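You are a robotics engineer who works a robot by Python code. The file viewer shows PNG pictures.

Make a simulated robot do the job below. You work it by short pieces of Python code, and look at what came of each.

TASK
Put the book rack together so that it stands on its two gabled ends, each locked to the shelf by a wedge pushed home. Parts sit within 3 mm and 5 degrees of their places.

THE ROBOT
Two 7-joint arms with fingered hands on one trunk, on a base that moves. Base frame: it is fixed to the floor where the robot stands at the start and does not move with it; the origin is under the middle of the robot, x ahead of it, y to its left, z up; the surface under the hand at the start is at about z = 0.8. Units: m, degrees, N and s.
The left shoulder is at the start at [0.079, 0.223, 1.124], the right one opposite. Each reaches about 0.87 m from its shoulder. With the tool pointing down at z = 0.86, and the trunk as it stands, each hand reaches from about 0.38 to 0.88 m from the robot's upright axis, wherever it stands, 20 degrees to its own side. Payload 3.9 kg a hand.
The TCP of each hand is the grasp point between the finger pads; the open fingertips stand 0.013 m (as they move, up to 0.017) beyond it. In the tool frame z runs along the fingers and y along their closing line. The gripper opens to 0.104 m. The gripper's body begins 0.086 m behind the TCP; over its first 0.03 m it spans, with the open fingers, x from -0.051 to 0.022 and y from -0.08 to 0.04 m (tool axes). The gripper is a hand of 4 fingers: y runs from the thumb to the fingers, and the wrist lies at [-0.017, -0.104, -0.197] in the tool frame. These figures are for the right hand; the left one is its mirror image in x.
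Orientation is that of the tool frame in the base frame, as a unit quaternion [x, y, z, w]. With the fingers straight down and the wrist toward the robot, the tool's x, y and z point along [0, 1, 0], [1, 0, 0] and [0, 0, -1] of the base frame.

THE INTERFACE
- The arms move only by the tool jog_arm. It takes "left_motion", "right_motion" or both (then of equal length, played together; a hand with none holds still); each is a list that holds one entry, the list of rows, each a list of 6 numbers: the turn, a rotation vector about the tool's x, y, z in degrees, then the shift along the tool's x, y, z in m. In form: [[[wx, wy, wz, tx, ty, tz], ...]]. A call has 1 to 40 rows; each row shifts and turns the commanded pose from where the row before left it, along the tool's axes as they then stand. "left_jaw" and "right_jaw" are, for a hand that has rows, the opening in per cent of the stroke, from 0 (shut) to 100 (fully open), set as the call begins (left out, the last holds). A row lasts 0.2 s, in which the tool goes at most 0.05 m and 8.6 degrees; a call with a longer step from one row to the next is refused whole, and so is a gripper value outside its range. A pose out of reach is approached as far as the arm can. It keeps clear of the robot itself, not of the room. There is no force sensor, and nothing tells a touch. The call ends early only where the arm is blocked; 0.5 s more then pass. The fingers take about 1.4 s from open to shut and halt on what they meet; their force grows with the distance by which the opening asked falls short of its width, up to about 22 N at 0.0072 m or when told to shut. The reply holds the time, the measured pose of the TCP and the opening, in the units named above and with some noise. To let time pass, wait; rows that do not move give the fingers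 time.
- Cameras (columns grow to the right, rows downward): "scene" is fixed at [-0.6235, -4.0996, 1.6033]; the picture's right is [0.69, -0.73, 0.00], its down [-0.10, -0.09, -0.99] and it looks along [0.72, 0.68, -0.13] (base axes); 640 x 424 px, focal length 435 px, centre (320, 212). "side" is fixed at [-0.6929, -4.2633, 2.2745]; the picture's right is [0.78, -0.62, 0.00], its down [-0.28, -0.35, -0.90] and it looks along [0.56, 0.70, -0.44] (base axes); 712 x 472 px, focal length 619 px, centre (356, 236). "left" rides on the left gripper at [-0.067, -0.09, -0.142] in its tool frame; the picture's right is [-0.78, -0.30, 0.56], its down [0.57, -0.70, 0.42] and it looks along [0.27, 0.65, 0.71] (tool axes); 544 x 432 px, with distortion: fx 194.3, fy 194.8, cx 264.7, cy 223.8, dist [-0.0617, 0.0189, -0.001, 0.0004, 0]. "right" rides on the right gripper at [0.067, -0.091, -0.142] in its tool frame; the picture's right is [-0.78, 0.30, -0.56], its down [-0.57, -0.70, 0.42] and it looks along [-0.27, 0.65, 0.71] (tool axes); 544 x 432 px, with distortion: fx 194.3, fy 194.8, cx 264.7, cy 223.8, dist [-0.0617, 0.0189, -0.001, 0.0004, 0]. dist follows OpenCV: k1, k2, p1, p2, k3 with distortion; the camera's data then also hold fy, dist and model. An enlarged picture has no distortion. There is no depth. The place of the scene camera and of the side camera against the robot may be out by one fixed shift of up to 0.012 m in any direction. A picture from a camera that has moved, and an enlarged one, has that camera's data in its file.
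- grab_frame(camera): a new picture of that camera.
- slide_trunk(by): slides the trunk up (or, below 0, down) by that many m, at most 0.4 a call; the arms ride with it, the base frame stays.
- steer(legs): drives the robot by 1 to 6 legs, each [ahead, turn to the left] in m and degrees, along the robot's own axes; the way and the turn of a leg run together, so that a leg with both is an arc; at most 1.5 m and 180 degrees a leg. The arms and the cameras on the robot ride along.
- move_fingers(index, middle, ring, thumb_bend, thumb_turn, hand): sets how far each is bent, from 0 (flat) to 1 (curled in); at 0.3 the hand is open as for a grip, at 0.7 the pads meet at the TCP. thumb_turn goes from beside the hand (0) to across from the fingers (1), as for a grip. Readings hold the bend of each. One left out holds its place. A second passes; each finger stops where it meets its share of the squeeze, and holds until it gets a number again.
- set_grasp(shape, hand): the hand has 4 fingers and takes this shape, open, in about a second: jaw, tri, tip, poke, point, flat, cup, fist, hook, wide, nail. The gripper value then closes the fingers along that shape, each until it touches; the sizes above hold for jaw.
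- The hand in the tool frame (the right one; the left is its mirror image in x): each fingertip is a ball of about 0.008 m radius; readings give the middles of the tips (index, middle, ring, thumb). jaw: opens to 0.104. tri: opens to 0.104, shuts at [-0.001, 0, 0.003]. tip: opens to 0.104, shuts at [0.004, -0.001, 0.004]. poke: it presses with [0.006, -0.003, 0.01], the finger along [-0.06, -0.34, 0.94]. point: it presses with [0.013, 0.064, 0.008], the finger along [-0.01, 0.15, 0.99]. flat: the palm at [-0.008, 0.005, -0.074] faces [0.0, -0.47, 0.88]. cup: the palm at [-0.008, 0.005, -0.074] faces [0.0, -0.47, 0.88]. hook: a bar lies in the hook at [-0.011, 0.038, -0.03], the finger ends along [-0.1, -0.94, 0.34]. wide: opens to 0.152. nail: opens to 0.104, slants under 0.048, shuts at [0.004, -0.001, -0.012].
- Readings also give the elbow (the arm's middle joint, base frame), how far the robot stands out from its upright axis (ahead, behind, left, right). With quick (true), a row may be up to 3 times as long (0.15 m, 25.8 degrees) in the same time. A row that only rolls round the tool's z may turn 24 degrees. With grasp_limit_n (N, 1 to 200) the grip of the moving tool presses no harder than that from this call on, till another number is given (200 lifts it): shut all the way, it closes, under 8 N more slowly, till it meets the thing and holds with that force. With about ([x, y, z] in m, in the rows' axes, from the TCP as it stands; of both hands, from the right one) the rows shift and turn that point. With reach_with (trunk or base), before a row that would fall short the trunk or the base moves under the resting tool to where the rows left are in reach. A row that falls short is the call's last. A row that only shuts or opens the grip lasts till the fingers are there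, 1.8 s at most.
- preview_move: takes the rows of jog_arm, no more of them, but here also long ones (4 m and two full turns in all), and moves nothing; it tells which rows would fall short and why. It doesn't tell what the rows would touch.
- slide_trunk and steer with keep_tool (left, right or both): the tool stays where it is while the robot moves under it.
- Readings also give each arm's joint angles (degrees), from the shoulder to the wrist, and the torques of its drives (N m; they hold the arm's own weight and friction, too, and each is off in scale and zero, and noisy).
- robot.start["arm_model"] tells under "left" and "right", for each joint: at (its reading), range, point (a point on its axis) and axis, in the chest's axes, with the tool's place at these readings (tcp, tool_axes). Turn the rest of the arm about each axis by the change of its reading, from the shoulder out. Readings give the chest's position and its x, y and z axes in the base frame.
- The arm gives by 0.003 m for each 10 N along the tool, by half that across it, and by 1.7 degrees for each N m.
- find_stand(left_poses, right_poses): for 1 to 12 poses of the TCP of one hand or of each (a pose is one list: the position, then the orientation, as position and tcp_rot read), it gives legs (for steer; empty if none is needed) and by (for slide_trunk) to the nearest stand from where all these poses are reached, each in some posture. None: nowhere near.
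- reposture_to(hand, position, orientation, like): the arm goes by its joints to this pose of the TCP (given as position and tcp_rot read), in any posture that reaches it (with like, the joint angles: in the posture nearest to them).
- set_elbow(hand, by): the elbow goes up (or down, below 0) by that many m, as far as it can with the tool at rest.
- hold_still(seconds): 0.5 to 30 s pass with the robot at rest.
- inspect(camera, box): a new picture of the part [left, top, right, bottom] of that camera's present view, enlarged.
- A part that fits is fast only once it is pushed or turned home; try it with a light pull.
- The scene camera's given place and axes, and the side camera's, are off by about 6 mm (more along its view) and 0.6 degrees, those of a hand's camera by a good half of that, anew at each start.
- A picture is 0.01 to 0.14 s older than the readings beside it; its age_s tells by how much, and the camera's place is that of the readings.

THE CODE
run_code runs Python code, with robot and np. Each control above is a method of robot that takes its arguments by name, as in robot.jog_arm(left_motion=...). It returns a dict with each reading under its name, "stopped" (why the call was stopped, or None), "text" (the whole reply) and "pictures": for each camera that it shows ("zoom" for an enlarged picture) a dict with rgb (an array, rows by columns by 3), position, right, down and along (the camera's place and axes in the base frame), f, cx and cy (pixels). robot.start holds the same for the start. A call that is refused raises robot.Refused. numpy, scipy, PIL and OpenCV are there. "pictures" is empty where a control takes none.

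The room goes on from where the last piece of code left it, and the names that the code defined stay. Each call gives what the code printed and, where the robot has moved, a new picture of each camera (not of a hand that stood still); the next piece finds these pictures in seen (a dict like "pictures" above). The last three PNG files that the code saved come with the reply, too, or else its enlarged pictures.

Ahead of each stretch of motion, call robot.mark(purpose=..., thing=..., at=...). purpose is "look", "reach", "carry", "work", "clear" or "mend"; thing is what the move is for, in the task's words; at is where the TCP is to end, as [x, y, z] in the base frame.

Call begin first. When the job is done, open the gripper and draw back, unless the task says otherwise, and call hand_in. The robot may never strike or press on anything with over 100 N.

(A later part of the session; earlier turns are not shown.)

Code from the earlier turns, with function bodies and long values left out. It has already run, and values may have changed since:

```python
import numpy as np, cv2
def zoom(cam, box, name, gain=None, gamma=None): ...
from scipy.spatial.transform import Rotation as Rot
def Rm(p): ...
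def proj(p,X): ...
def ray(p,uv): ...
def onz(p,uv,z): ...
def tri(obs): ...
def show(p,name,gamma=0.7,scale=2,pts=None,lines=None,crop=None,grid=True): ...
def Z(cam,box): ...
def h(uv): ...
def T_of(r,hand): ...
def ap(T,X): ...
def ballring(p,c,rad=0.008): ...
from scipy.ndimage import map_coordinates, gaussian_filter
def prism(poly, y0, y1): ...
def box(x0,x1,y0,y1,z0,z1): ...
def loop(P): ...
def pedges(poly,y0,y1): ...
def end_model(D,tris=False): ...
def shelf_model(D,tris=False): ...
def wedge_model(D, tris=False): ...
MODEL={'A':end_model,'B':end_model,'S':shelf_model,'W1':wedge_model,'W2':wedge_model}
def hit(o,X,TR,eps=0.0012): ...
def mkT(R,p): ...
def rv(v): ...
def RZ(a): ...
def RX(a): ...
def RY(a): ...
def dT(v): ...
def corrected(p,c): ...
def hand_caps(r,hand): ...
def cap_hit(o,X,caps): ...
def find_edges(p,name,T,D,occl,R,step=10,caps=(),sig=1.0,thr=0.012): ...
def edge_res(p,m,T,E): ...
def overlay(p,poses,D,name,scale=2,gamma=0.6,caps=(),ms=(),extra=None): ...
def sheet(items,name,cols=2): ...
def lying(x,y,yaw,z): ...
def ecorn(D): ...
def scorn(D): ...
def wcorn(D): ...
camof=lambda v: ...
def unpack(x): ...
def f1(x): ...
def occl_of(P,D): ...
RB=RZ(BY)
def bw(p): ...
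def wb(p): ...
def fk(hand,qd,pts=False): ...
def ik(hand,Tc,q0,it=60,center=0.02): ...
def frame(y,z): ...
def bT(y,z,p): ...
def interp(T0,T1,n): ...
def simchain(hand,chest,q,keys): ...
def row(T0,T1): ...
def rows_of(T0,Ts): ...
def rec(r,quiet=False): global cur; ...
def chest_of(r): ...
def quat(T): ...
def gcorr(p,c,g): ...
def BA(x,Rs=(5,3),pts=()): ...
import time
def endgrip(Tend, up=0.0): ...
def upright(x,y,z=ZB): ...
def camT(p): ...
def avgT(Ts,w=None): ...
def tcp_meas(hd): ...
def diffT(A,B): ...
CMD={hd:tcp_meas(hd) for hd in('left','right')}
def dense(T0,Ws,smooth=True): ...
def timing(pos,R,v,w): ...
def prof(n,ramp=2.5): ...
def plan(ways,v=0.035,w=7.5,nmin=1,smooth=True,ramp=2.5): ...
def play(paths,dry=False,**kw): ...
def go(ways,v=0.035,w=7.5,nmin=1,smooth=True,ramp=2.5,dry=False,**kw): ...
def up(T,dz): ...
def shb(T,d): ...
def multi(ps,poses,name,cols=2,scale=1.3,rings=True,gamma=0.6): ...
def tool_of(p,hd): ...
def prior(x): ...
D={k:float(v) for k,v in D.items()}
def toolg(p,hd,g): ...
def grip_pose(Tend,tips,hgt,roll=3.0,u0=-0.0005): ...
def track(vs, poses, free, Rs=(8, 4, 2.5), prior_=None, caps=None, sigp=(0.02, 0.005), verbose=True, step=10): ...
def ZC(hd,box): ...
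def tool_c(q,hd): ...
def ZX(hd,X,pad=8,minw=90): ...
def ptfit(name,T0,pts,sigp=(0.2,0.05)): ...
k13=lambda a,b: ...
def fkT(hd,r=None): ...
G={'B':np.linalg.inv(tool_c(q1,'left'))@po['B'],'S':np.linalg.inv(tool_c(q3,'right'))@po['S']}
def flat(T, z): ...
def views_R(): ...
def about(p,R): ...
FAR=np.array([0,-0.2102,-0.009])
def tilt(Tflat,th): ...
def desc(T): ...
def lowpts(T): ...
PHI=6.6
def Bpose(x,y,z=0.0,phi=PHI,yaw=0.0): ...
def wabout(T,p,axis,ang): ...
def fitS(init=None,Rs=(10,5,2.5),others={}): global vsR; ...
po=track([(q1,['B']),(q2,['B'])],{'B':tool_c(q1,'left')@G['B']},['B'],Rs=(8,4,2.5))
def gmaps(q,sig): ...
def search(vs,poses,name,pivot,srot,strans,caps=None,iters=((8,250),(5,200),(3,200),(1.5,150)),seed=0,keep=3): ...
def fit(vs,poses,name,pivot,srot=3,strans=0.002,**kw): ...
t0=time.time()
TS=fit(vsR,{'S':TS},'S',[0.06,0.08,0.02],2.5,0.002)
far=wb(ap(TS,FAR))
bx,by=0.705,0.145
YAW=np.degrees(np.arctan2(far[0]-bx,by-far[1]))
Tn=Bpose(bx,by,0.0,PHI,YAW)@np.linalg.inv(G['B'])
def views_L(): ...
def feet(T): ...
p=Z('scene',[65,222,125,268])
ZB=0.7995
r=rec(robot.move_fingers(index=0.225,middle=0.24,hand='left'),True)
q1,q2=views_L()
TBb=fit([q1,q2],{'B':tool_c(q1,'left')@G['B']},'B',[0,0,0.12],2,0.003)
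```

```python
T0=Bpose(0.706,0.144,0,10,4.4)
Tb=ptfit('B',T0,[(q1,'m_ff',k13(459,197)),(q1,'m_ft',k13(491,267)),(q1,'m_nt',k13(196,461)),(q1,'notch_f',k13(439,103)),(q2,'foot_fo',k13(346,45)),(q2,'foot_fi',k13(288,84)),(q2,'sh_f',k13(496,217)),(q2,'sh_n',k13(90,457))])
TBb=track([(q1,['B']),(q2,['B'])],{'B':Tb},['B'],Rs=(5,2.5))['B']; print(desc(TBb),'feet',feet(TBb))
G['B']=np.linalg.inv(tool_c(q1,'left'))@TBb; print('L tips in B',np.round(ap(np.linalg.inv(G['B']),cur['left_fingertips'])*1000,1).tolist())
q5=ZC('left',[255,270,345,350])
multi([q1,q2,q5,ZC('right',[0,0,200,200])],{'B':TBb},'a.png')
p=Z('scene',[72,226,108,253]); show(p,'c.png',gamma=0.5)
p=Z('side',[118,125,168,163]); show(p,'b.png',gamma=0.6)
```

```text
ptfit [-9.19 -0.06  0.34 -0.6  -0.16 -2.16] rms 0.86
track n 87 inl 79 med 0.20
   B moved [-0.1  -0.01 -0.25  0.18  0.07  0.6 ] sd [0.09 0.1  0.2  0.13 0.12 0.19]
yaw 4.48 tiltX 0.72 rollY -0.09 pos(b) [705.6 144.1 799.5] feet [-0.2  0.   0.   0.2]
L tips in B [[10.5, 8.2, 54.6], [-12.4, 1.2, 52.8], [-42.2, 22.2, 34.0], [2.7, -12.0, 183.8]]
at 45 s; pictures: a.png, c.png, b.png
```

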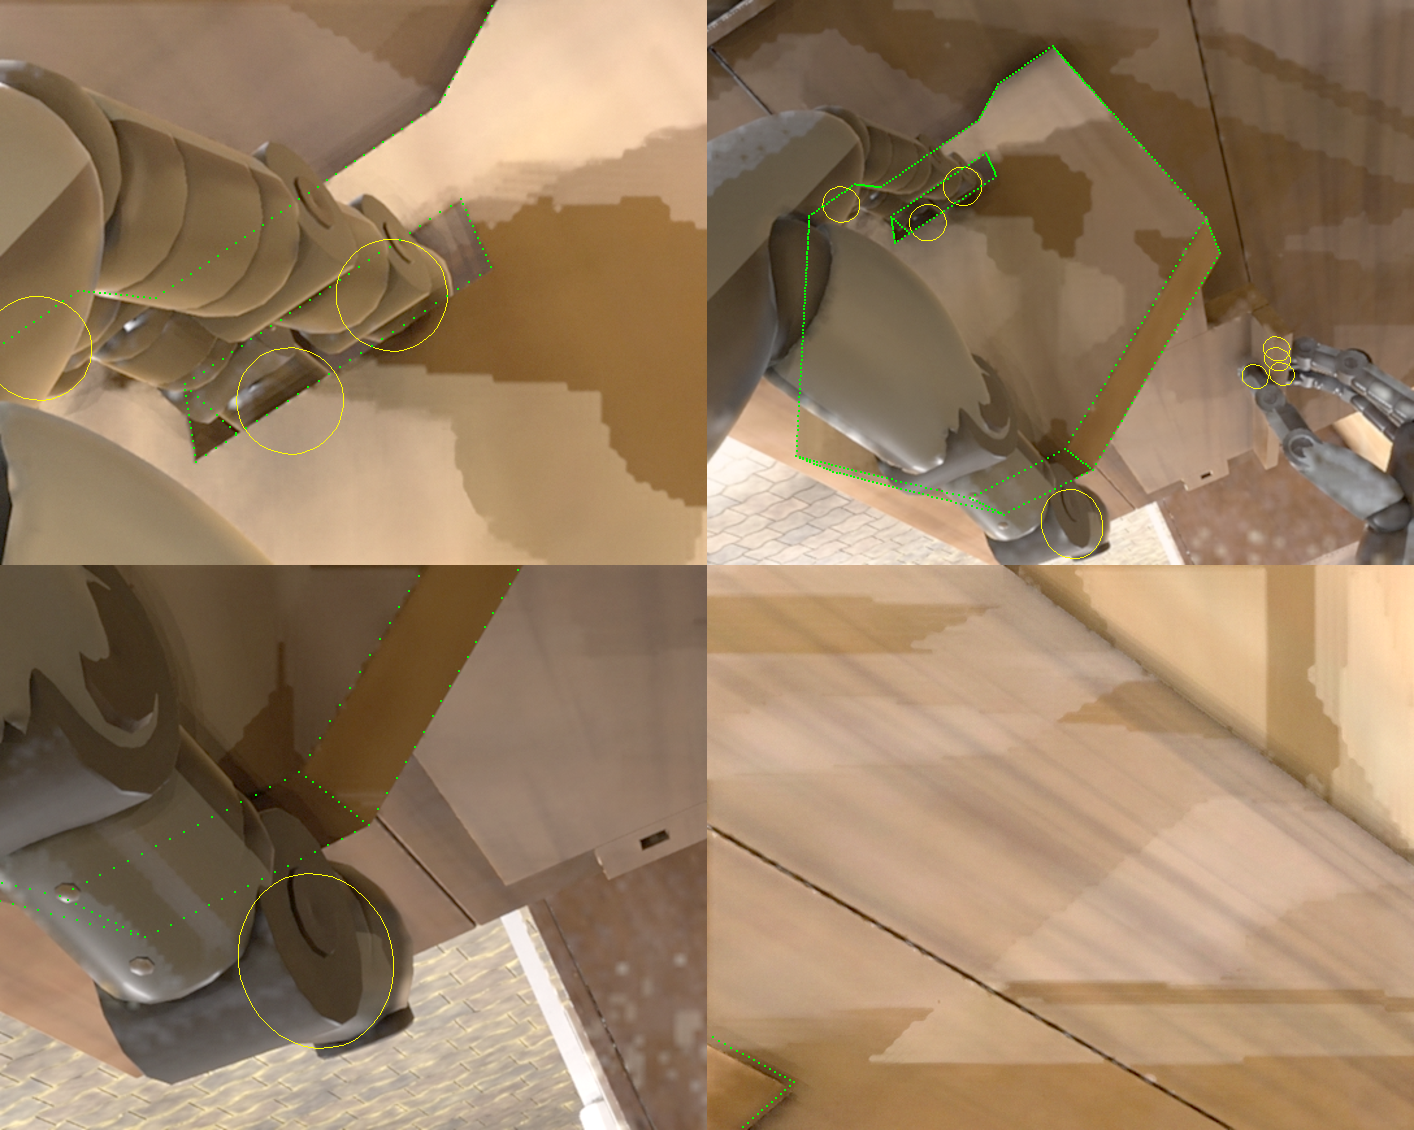

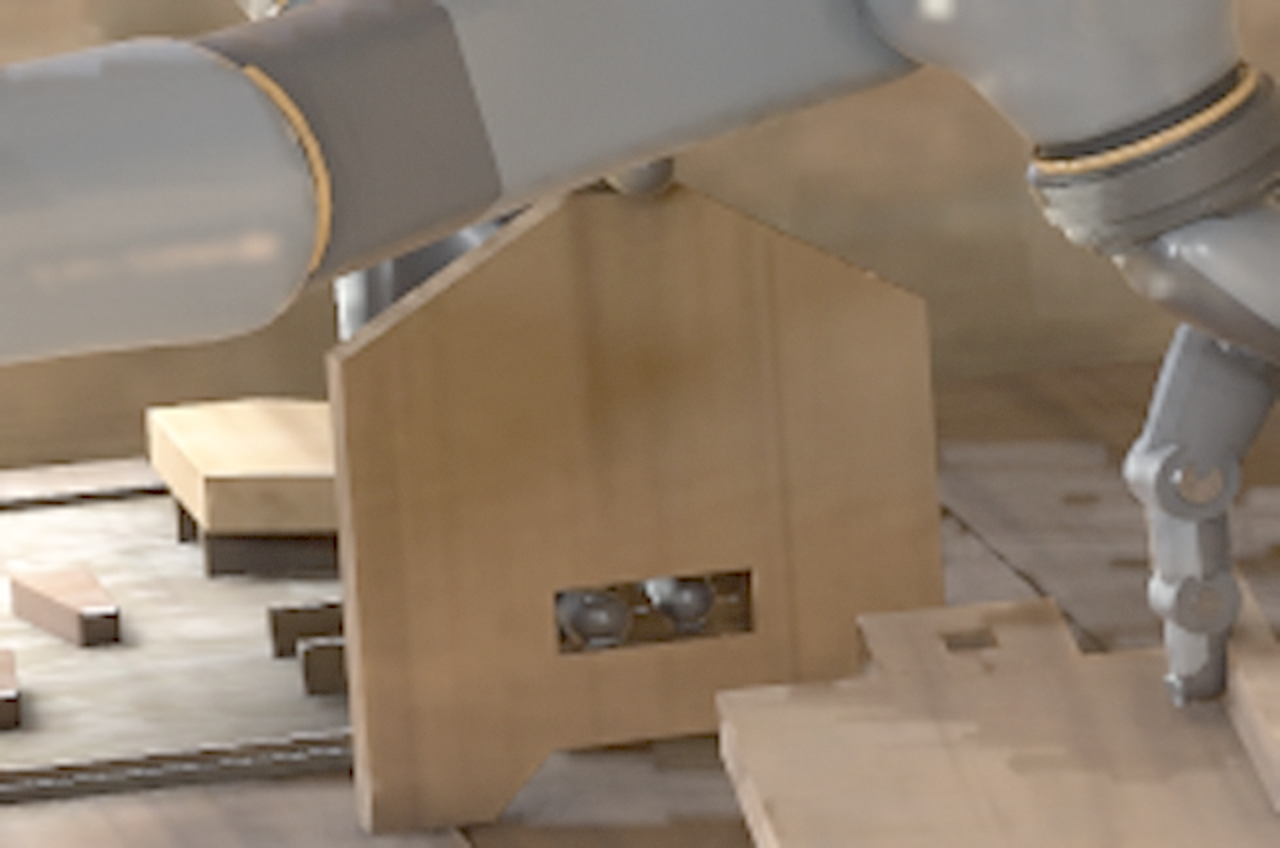

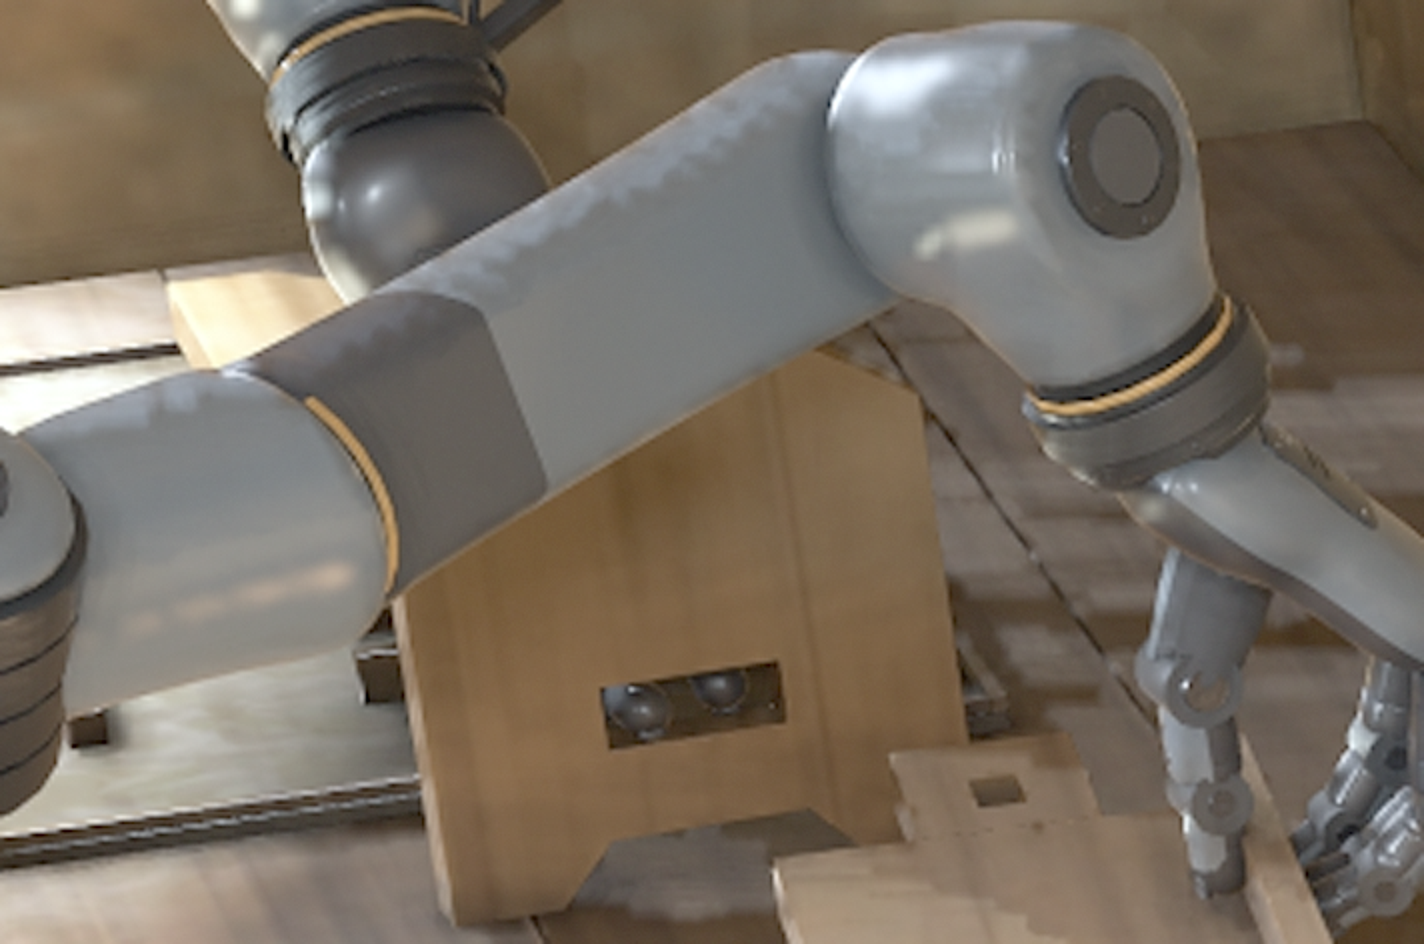

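```python
print('gamma',np.degrees(np.arcsin(-CMD['left'][2,2])))
r=rec(robot.move_fingers(thumb_bend=0.33,hand='left'),True); print(r['left_fingertips'],r['left_bend'],r['left_joint torques'],diffT(CMD['left'],tcp_meas('left')))
pc=ap(TBb,[0.002,-0.008,0.176]); ax=TBb[:3,0]
def arc(T,p,ax,ang,n): return [wabout(T,p,ax,ang*f) for f in prof(n,1.5)[0]]
farW=ap(TS,FAR)
robot.mark(purpose='work',thing='first gabled end and shelf',at=wabout(CMD['left'],pc,ax,11)[:3,3].tolist())
play({'left':arc(CMD['left'],pc,ax,11,7),'right':arc(CMD['right'],farW,[0,0,1],7.35,7)})
q1,q2=views_L(); q2=ZC('left',[195,120,385,340])
TBn=fit([q1,q2],{'B':TBb},'B',[0,0,0.0],2,0.002); print(desc(TBn),'feet',feet(TBn))
print('L tips in B',np.round(ap(np.linalg.inv(TBn)@tool_c(q1,'left'),cur['left_fingertips'])*1000,1).tolist())
def fitS2(others={}):
    global vsR
    vsR=views_R(); T=fit(vsR,dict(others,S=tool_c(vsR[0],'right')@G['S']),'S',[0.06,0.08,0.02],2,0.0015)
    G['S']=np.linalg.inv(tool_c(vsR[0],'right'))@T; print('S',desc(T),lowpts(T)); print('R tips in S',np.round(ap(np.linalg.inv(G['S']),cur['right_fingertips'])*1000,1).tolist()); return T
TS=fitS2()
multi([q1,q2]+vsR,{'B':TBn,'S':TS},'a.png')
```

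```text
gamma 8.83209410966634
[[-0.0125, 0.0694, -0.0013], [0.0107, 0.068, 0.0029], [0.0386, 0.0922, -0.0176], [-0.0036, -0.0639, 0.0006]] [0.22, 0.25, 0.05, 0.04, 0.95] [11.47, 6.98, 3.76, 2.57, -0.3, 0.0, 0.1] [ 0.1741 -0.4011  0.3557 -0.192   0.5747  4.7842]
t 47.8 rows 7 stopped None
  left meas-cmd (deg,mm bench) [-0.12 -0.22  0.06 -0.38 -0.56  2.85] q [58.7, 73.1, -57.4, 108.6, 106.0, -59.7, 141.2] w 0.1169
   tips [[-14.4, 70.1, -3.1], [10.7, 70.5, 1.7], [38.6, 92.2, -17.6], [-5.5, -60.3, 1.1]] tq [12.97, 8.2, 5.79, 2.13, -0.51, 0.11, -0.04]
  right meas-cmd (deg,mm bench) [ 0.08 -0.03 -0.2   1.08 -1.82  0.78] q [58.2, 36.0, -46.7, 78.9, 56.5, -79.9, 41.0] w 0.0032
   tips [[7.5, 8.8, 4.3], [-11.1, 10.4, 4.1], [-29.4, 9.1, -0.2], [0.2, -14.0, 3.0]] tq [21.47, 6.21, 9.51, 4.47, -0.88, 0.37, 0.08]
search B [84.7, 84.1, 84.0] of 132 [ 0.2 -0.3 -0.3  0.1 -0.8  0.9]
track n 141 inl 127 med 0.26
   B moved [ 0.19  0.41 -0.15 -0.36  0.03 -0.52] sd [0.06 0.11 0.08 0.14 0.1  0.25]
yaw 4.05 tiltX 1.08 rollY -0.01 pos(b) [705.4 143.4 799.8] feet [0.2 0.2 0.5 0.5]
L tips in B [[11.4, 32.9, 60.3], [-13.0, 25.9, 57.7], [-43.0, 48.1, 42.4], [3.8, -13.6, 182.3]]
search S [172.9, 172.0, 171.7] of 303 [ 0.4 -0.2  0.3 -0.1  0.1 -0.5]
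track n 219 inl 196 med 0.24
   S moved [-0.1   0.22 -0.05  0.21  0.17  0.11] sd [0.05 0.18 0.02 0.05 0.06 0.12]
S yaw 3.99 tiltX 6.72 rollY 0.53 pos(b) [ 730.  -172.3  830.6] [ 5.2 -2.2 -2.7 55.9]
R tips in S [[69.2, 91.5, 16.9], [71.1, 72.9, 16.8], [71.3, 54.6, 21.4], [47.8, 83.9, 24.7]]
at 48 s; pictures: scene, right, left, side, a.png
```

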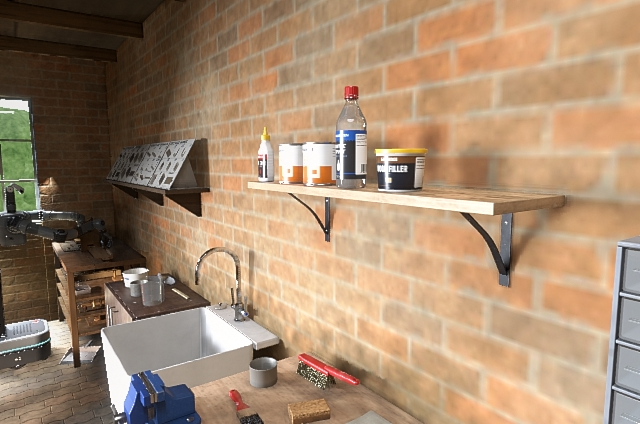

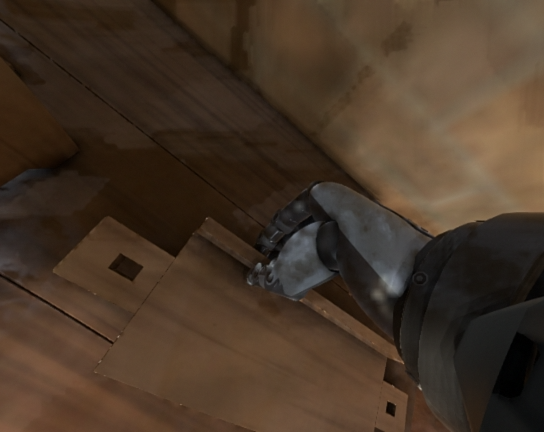

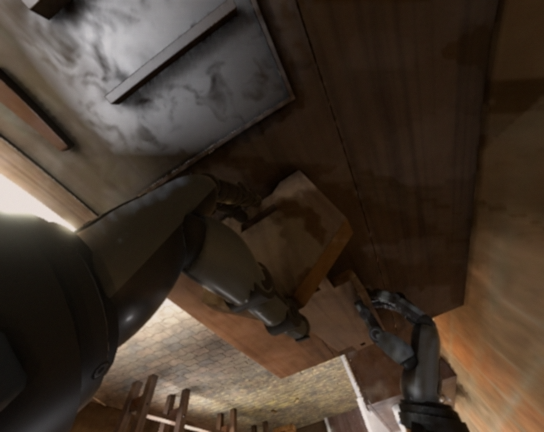

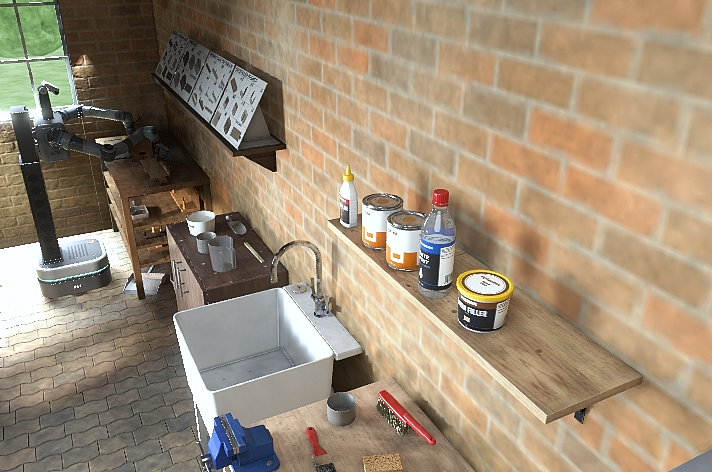

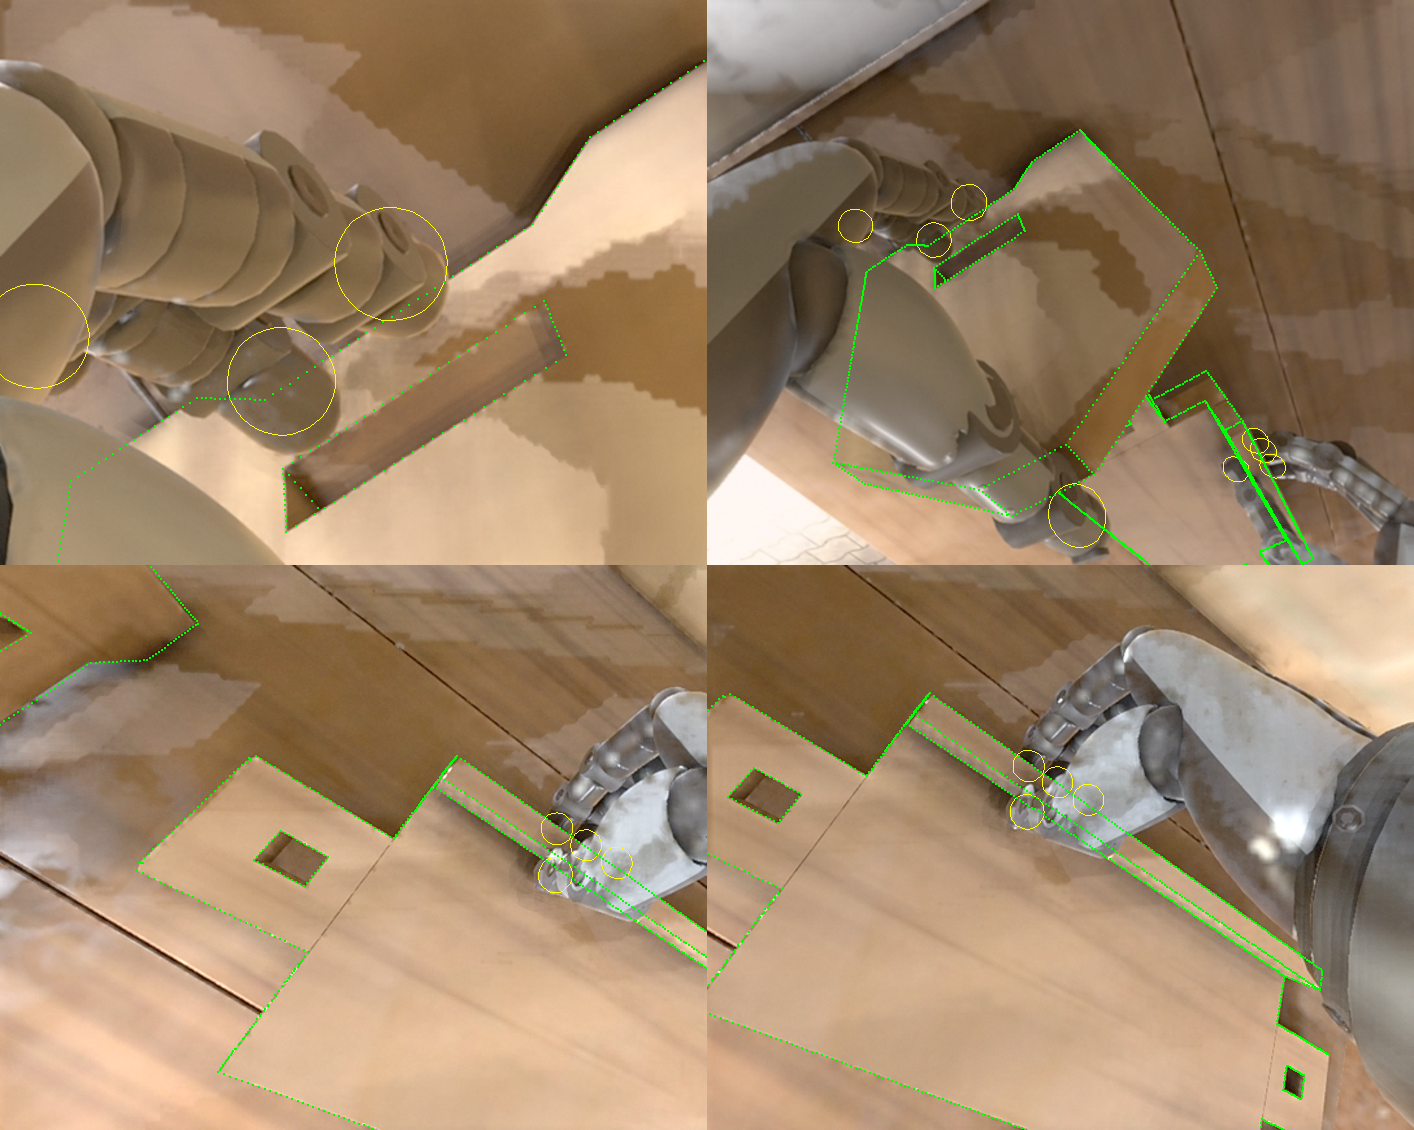

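```python
TB0=Bpose(0.7054,0.1435,0,0,4.1)
th=np.array([-0.0045,-0.058,0.0017])
Rn=wabout(CMD['left'],pc,TB0[:3,0],20)[:3,:3]
def thumb_at(Tb,pb,R=Rn): return mkT(R,ap(Tb,pb)-R@th)
TB1=Bpose(0.7054,0.1435,0,6.3,4.1)
Wl=[up(CMD['left'],0.010),thumb_at(TB0,[0,0.001,0.191]),thumb_at(TB0,[0,0.001,0.180])]
pl=plan({'left':Wl},v=0.015,w=5,ramp=1.5,smooth=False)['left']
last=thumb_at(TB0,[0,0.001,0.180]); pl=pl+[last]+[thumb_at(Bpose(0.7054,0.1435,0,6.3*f,4.1),[0,0.0005,0.180]) for f in prof(5,1.5)[0]]
dirS=RB@RZ(4.1)@np.array([0,1,0.])
TR1=CMD['right'].copy(); TR1[:3,3]+=dirS*0.078+np.array([0,0,-0.001])
pr=plan({'right':[TR1]},nmin=len(pl))['right']; print(len(pl),len(pr))
robot.mark(purpose='carry',thing='shelf',at=TR1[:3,3].tolist())
play({'left':pl,'right':pr})
qL=ZC('left',[215,170,405,360])
TBn=fit([qL],{'B':TB1},'B',[0,0,0.0],2,0.0015); print('B from L',desc(TBn),'feet',feet(TBn))
print('L tips in B',np.round(ap(np.linalg.inv(TBn)@tool_c(qL,'left'),cur['left_fingertips'])*1000,1).tolist())
TS=fitS2({'B':TBn})
qR=ZC('right',[0,130,200,370])
multi([qL,qR]+vsR,{'B':TBn,'S':TS},'a.png')
p=Z('scene',[72,226,120,262]); show(p,'c.png',gamma=0.5)
```

```text
13 13
t 50.7 rows 13 stopped None
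  left meas-cmd (deg,mm bench) [-0.12 -0.1   0.13  0.19 -0.68  1.87] q [68.6, 70.3, -62.2, 110.4, 94.7, -76.6, 152.7] w 0.1143
   tips [[-13.1, 69.8, -2.4], [11.0, 69.0, 2.6], [38.6, 92.2, -17.6], [-5.0, -58.2, 2.0]] tq [14.91, 7.11, 6.49, 1.72, -0.75, 0.12, 0.03]
  right meas-cmd (deg,mm bench) [-0.08  0.11 -0.19 -0.6  -2.31  0.68] q [61.8, 27.4, -49.9, 75.7, 52.9, -80.7, 47.2] w 0.0032
   tips [[7.5, 8.8, 4.3], [-11.1, 10.4, 4.1], [-29.4, 9.1, -0.2], [0.2, -14.0, 3.0]] tq [20.95, 4.5, 9.1, 4.59, -1.03, 0.47, 0.15]
search B [75.1, 74.7, 74.6] of 115 [ 0.3  0.1 -0.2  0.4 -0.2  0. ]
track n 81 inl 76 med 0.27
   B moved [ 0.54 -0.3   0.17  0.11  1.18  0.49] sd [0.09 0.1  0.14 0.19 0.19 0.47]
B from L yaw 4.07 tiltX 7.12 rollY -0.18 pos(b) [705.8 144.4 801.1] feet [0.3 0.7 2.5 3. ]
L tips in B [[6.7, 74.9, 77.4], [-16.7, 68.0, 74.3], [-46.6, 94.7, 64.2], [0.7, 1.6, 182.5]]
search S [181.5, 181.1, 180.8] of 309 [-0.6 -0.9 -0.2 -0.3 -0.3 -0.3]
track n 221 inl 188 med 0.32
   S moved [0.2  0.42 0.02 0.05 0.2  1.07] sd [0.05 0.22 0.02 0.05 0.06 0.13]
S yaw 3.77 tiltX 6.12 rollY 0.30 pos(b) [722.1 -96.2 831.1] [ 7.   0.4  0.1 54.2]
R tips in S [[69.3, 91.7, 16.3], [71.2, 73.1, 16.1], [71.6, 54.9, 20.6], [48.0, 84.1, 24.2]]
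at 51 s; pictures: scene, right, left, side, a.png, c.png
```

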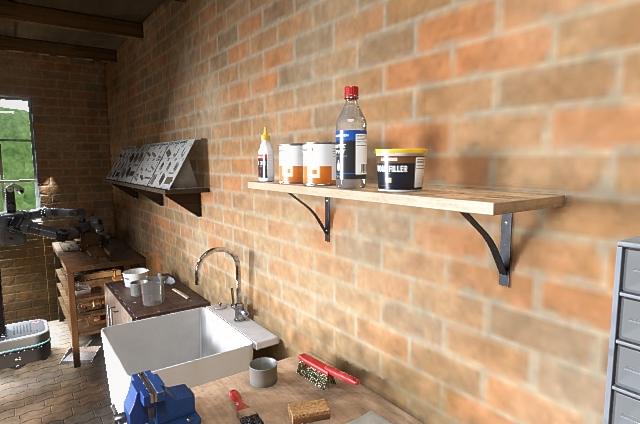

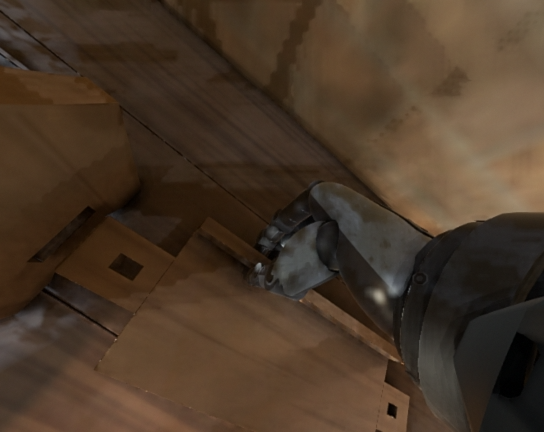

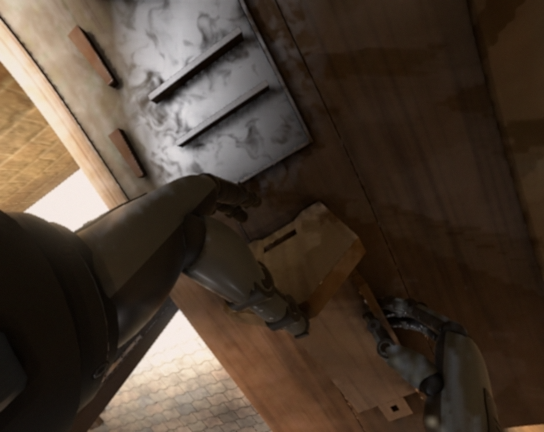

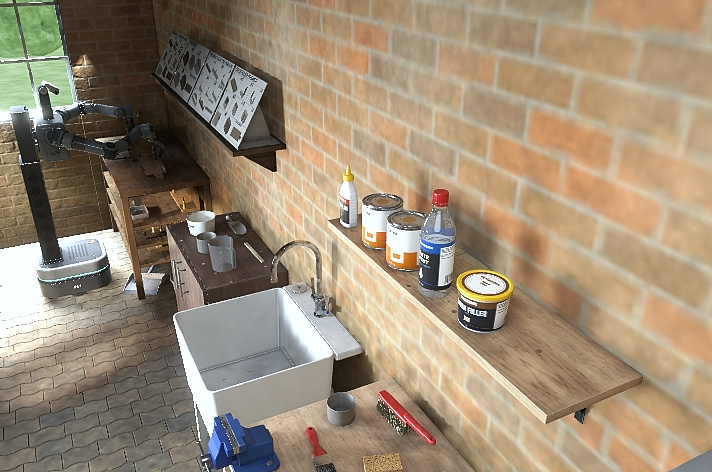

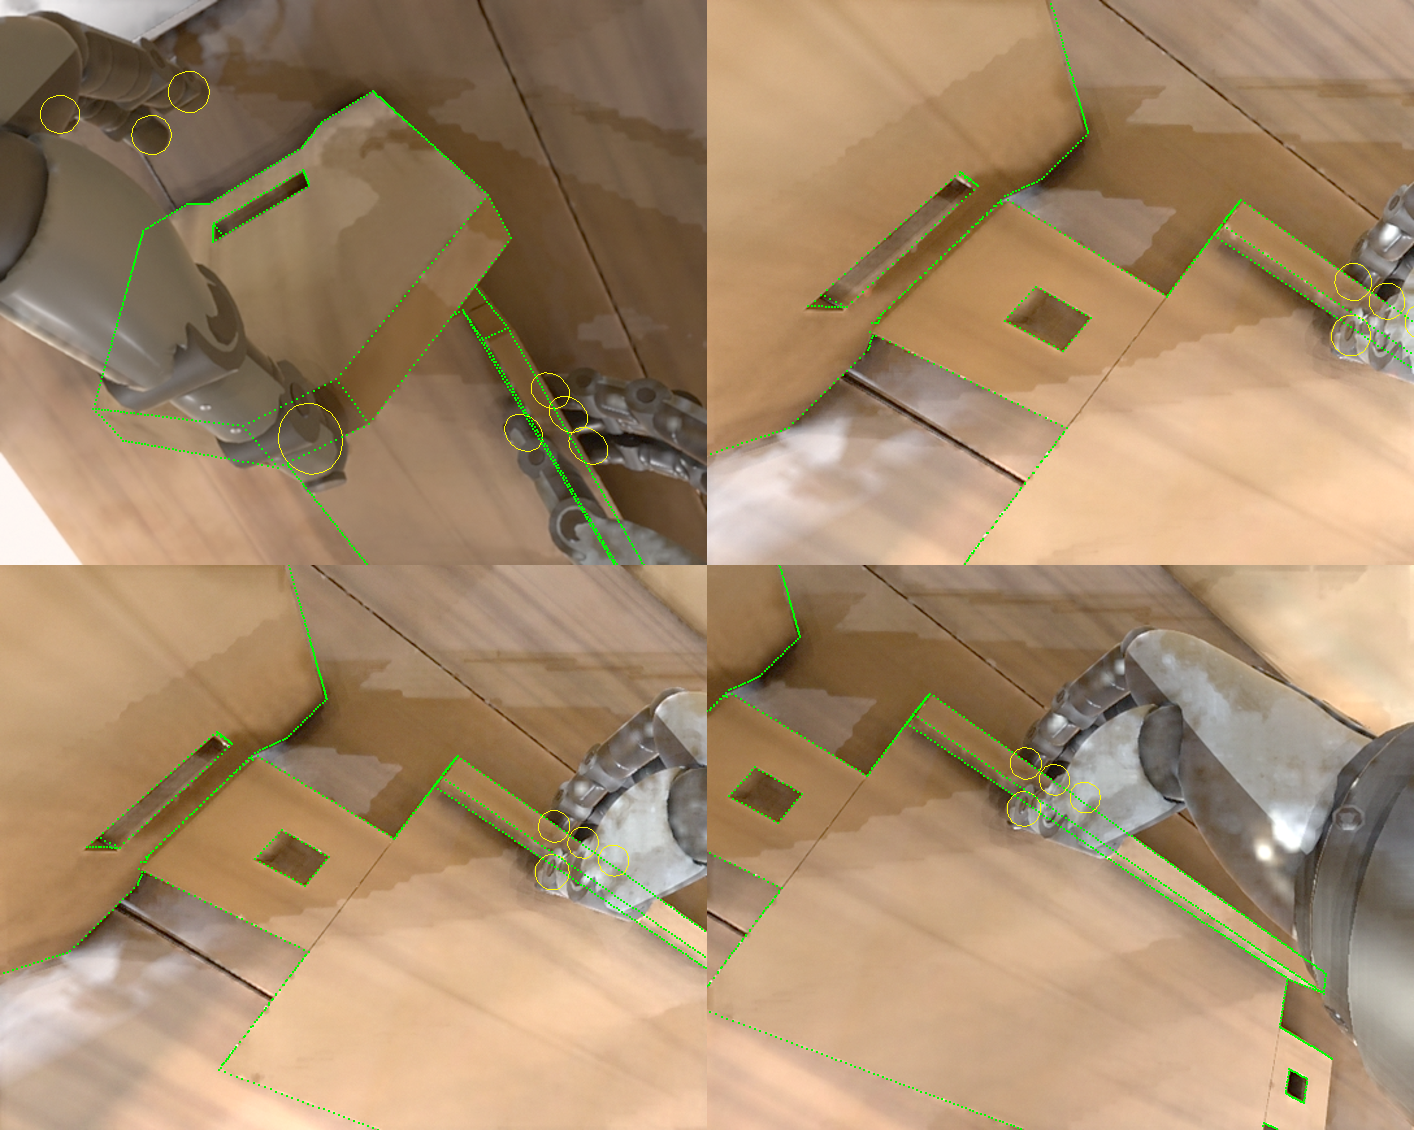

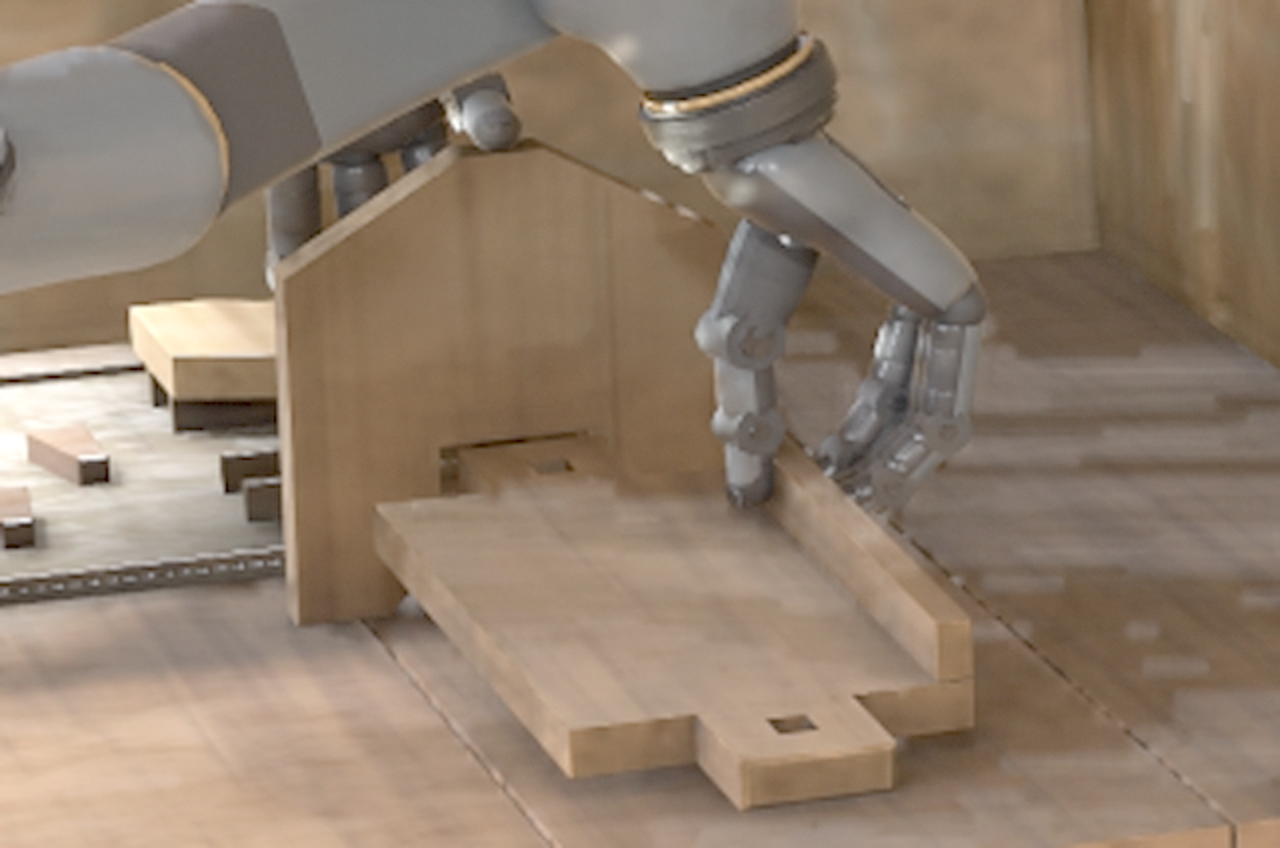

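```python
def rel_joint(TB_,TS_,s=1):
    Q=np.linalg.inv(TB_)@TS_; e=Rot.from_matrix(Q[:3,:3]).as_euler('ZXY',degrees=True)
    print('tenon tip in end frame (mm)',np.round(ap(Q,[0,s*0.212,0])*1000,2),'shoulder',np.round(ap(Q,[0,s*0.15,0])*1000,2),'rel yaw/tilt/roll',np.round(e,2)); return Q
qa=ZC('right',[15,175,135,290]); qb=ZC('right',[0,55,175,250]); qc=ZC('right',[0,230,130,345])
po=track([(qa,['B','S']),(qb,['B']),(qc,['B','S']),(qR,['B','S'])]+[(q,['S']) for q in vsR],{'B':TBn,'S':TS},['B','S'],Rs=(5,3,2.5))
print('B',desc(po['B']),feet(po['B'])); print('S',desc(po['S']),lowpts(po['S'])); Q=rel_joint(po['B'],po['S']); rel_joint(TBn,TS)
multi([qa,qb],po,'a.png',rings=False); show(qa,'b.png')
```

```text
track n 640 inl 526 med 0.35
   B moved [-0.02 -0.49 -0.36 -0.62 -0.27  0.57] sd [0.04 0.09 0.04 0.08 0.04 0.14]
   S moved [-0.06  0.43 -0.   -0.06  0.02  0.  ] sd [0.03 0.17 0.02 0.05 0.03 0.1 ]
B yaw 3.70 tiltX 7.11 rollY -0.63 pos(b) [705.2 144.  801.6] [0.2 1.8 2.4 4.1]
S yaw 3.77 tiltX 6.06 rollY 0.73 pos(b) [722.1 -96.2 831.1] [ 7.7  0.8  0.2 54. ]
tenon tip in end frame (mm) [  1.66 -23.33  55.2 ] shoulder [  1.75 -85.32  56.33] rel yaw/tilt/roll [ 0.08 -1.04  1.37]
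tenon tip in end frame (mm) [  0.47 -23.61  55.99] shoulder [  0.16 -85.6   57.08] rel yaw/tilt/roll [-0.29 -1.    0.45]
at 51 s; pictures: a.png, b.png
```

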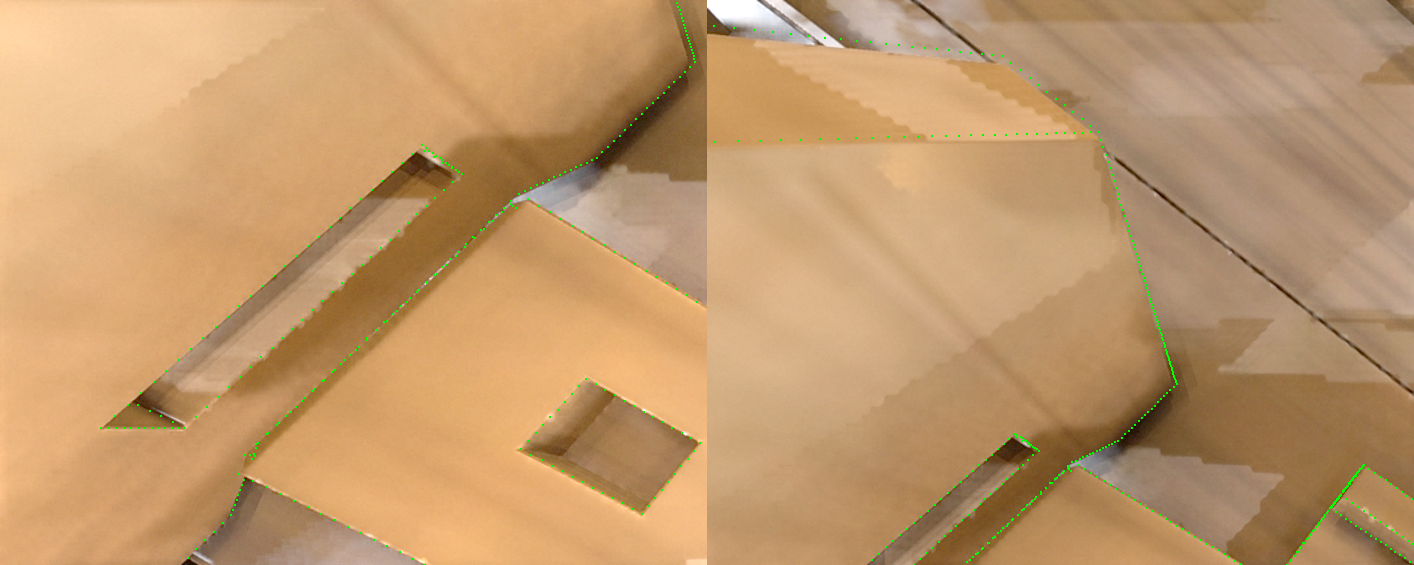

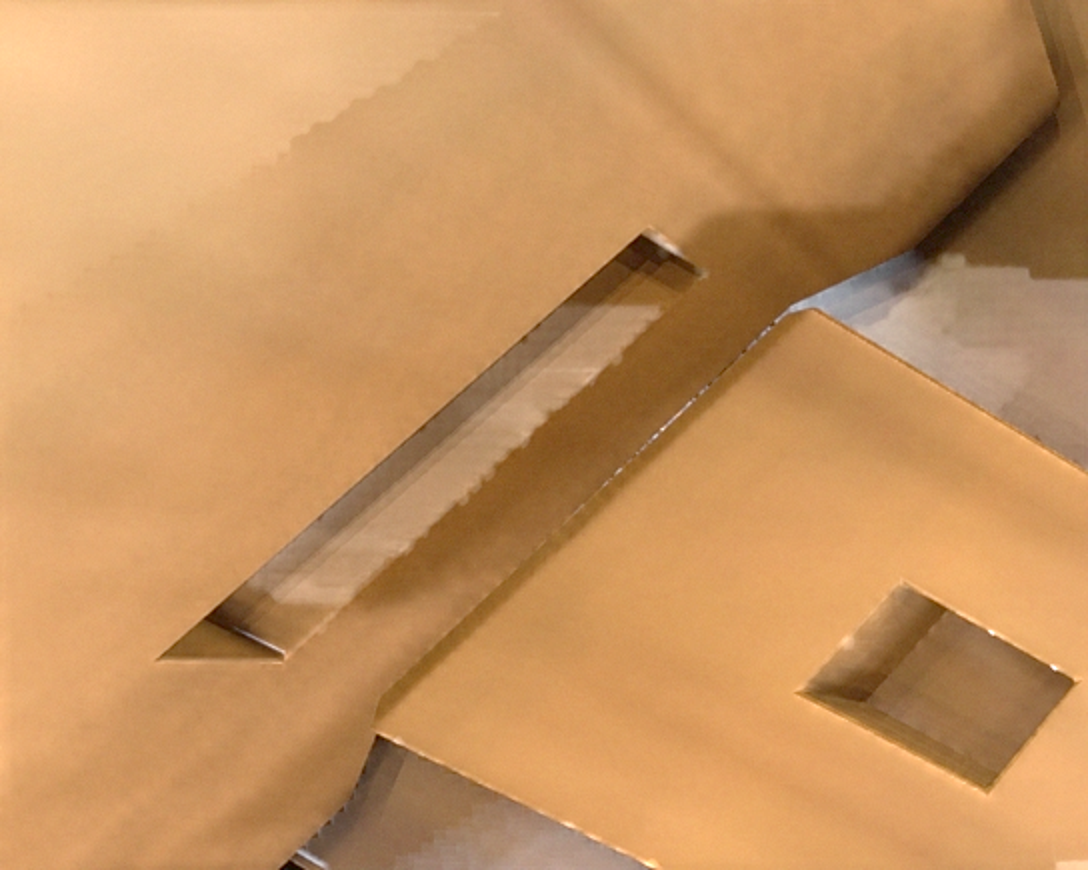

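```python
t_=-0.0088; m=D['mw']/2; m0=D['m0']; m1=m0+D['mh']
pts=[(qa,np.array(k),h(uv)) for k,uv in [((m,t_,m1),(648,227)),((m,t_,m0),(708,274)),((-m,t_,m0),(286,658)),((-m,t_,m1),(157,659)),((0.075,t_,0),(1057,117)),((D['ewf']/2,t_,0),(915,250)),((D['ewn']/2,t_,D['ehn']),(793,304))]]
pts+=[(qb,np.array((0.075,t_,0.135)),k13(398,138)),(qb,np.array((0.075,-t_,0.135)),k13(296,64))]
Tb=ptfit('B',TBn,pts)
po=track([(qa,['B','S']),(qb,['B']),(qc,['B','S']),(qR,['B','S'])]+[(q,['S']) for q in vsR],{'B':Tb,'S':TS},['B','S'],Rs=(4,2.5))
print('B',desc(po['B']),feet(po['B'])); print('S',desc(po['S']),lowpts(po['S'])); Q=rel_joint(po['B'],po['S'])
multi([qa,qb],po,'a.png',rings=False)
```

```text
ptfit [-0.42  0.71 -0.06 -2.15  0.12 -1.73] rms 1.92
track n 663 inl 570 med 0.31
   B moved [ 0.24 -0.51 -0.07  0.45  0.28  0.04] sd [0.03 0.06 0.03 0.05 0.03 0.09]
   S moved [-0.06  0.42  0.   -0.05  0.03 -0.01] sd [0.03 0.17 0.02 0.05 0.03 0.1 ]
B yaw 3.94 tiltX 6.94 rollY 0.03 pos(b) [704.1 144.9 799.5] [-1.1 -1.2  1.1  1. ]
S yaw 3.77 tiltX 6.06 rollY 0.72 pos(b) [722.1 -96.2 831.1] [ 7.7  0.8  0.2 54. ]
tenon tip in end frame (mm) [  1.97 -24.16  57.39] shoulder [  1.79 -86.15  58.34] rel yaw/tilt/roll [-0.16 -0.88  0.67]
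at 51 s; pictures: a.png
```

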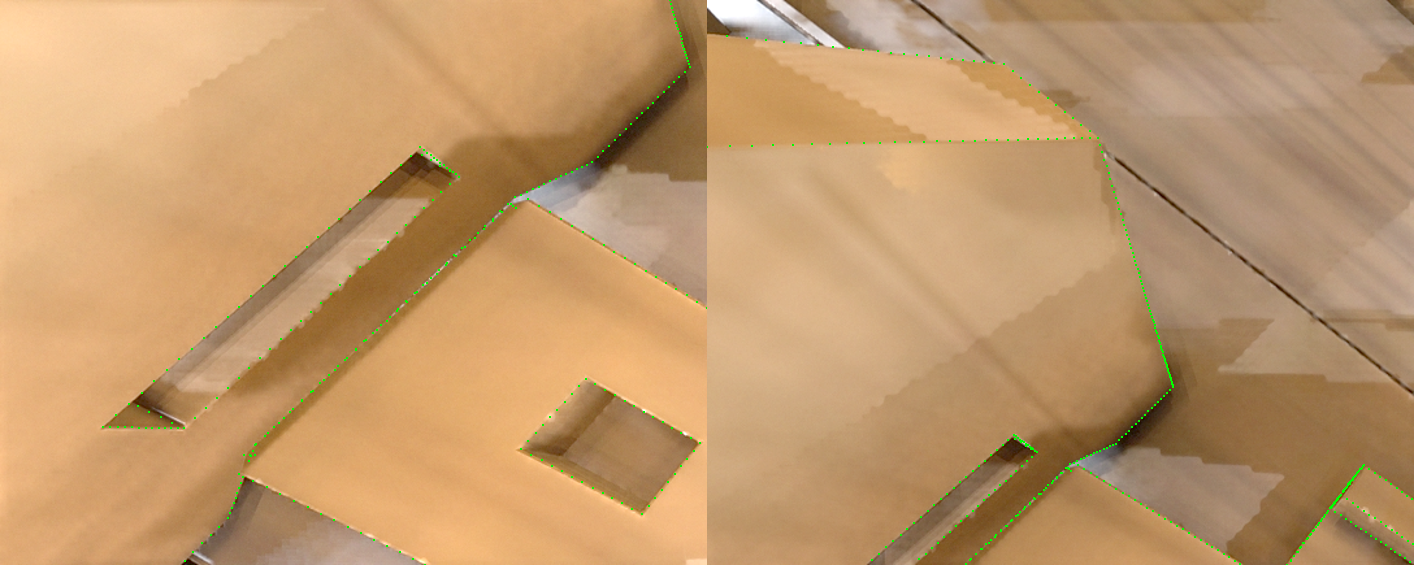

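```python
TBn=po['B']; TS=po['S']
farW=ap(TS,FAR)
def shelf_move(T,adv,dyaw,dth,TS):
    f=ap(TS,FAR); ax=TS[:3,0].copy(); ax[2]=0; d=TS[:3,1].copy(); d[2]=0; d/=np.linalg.norm(d)
    T=wabout(wabout(T,f,ax,dth),f,[0,0,1],dyaw); T[:3,3]+=d*adv; return T
TR1=shelf_move(CMD['right'],0.0135,np.degrees(0.0016/0.422),-np.degrees(0.0007/0.422),TS)
robot.mark(purpose='work',thing='shelf into first gabled end',at=shelf_move(TR1,0.064,0,1.05,TS)[:3,3].tolist())
go({'right':[TR1]},v=0.005,ramp=1.5)
def joint_R(TB_,Rs=(6,4,2.5),showit=True):
    global qa,qb,vsR
    qa=ZC('right',[25,185,150,305]); qb=ZC('right',[0,55,215,270]); qc=ZC('right',[0,230,150,365]); vsR=views_R()
    po=track([(qa,['B','S']),(qb,['B']),(qc,['B','S'])]+[(q,['S']) for q in vsR],{'B':TB_,'S':tool_c(qa,'right')@G['S']},['B','S'],Rs=Rs)
    G['S']=np.linalg.inv(tool_c(qa,'right'))@po['S']
    print('B',desc(po['B']),feet(po['B'])); print('S',desc(po['S']),lowpts(po['S'])); rel_joint(po['B'],po['S'])
    print('R tips in S',np.round(ap(np.linalg.inv(G['S']),cur['right_fingertips'])*1000,1).tolist())
    if showit: multi([qa,qb],po,'a.png',rings=False); show(qa,'b.png')
    return po
po=joint_R(TBn)
p=Z('scene',[82,236,106,254]); show(p,'c.png',gamma=0.5,scale=1.5)
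```

```text
t 52.1 rows 5 stopped None
  right meas-cmd (deg,mm bench) [-0.25 -0.14  0.01  0.86 -2.3  -0.41] q [62.6, 25.7, -50.6, 74.7, 52.3, -80.6, 47.7] w 0.0033
   tips [[7.5, 8.8, 4.3], [-11.1, 10.4, 4.1], [-29.4, 9.1, -0.2], [0.2, -14.0, 3.0]] tq [21.59, 4.67, 8.68, 4.88, -1.03, 0.41, 0.2]
track n 496 inl 426 med 0.33
   B moved [ 0.13 -0.15 -0.09  0.5  -0.23 -2.04] sd [0.03 0.07 0.03 0.07 0.04 0.12]
   S moved [ 0.11 -0.03 -0.34 -0.46  0.48 -0.66] sd [0.04 0.19 0.02 0.05 0.03 0.1 ]
B yaw 3.85 tiltX 7.07 rollY -0.11 pos(b) [704.6 144.9 797.4] [-3.3 -3.1 -1.1 -0.8]
S yaw 3.85 tiltX 6.01 rollY -0.02 pos(b) [721.2 -82.7 828.1] [ 4.  -2.3 -2.3 50.8]
tenon tip in end frame (mm) [  1.36 -10.74  54.67] shoulder [  1.37 -72.73  55.81] rel yaw/tilt/roll [ 0.   -1.06  0.09]
R tips in S [[69.2, 91.7, 16.8], [71.3, 73.1, 16.6], [71.7, 54.8, 21.1], [48.0, 83.9, 24.7]]
at 52 s; pictures: scene, right, side, a.png, b.png, c.png
```

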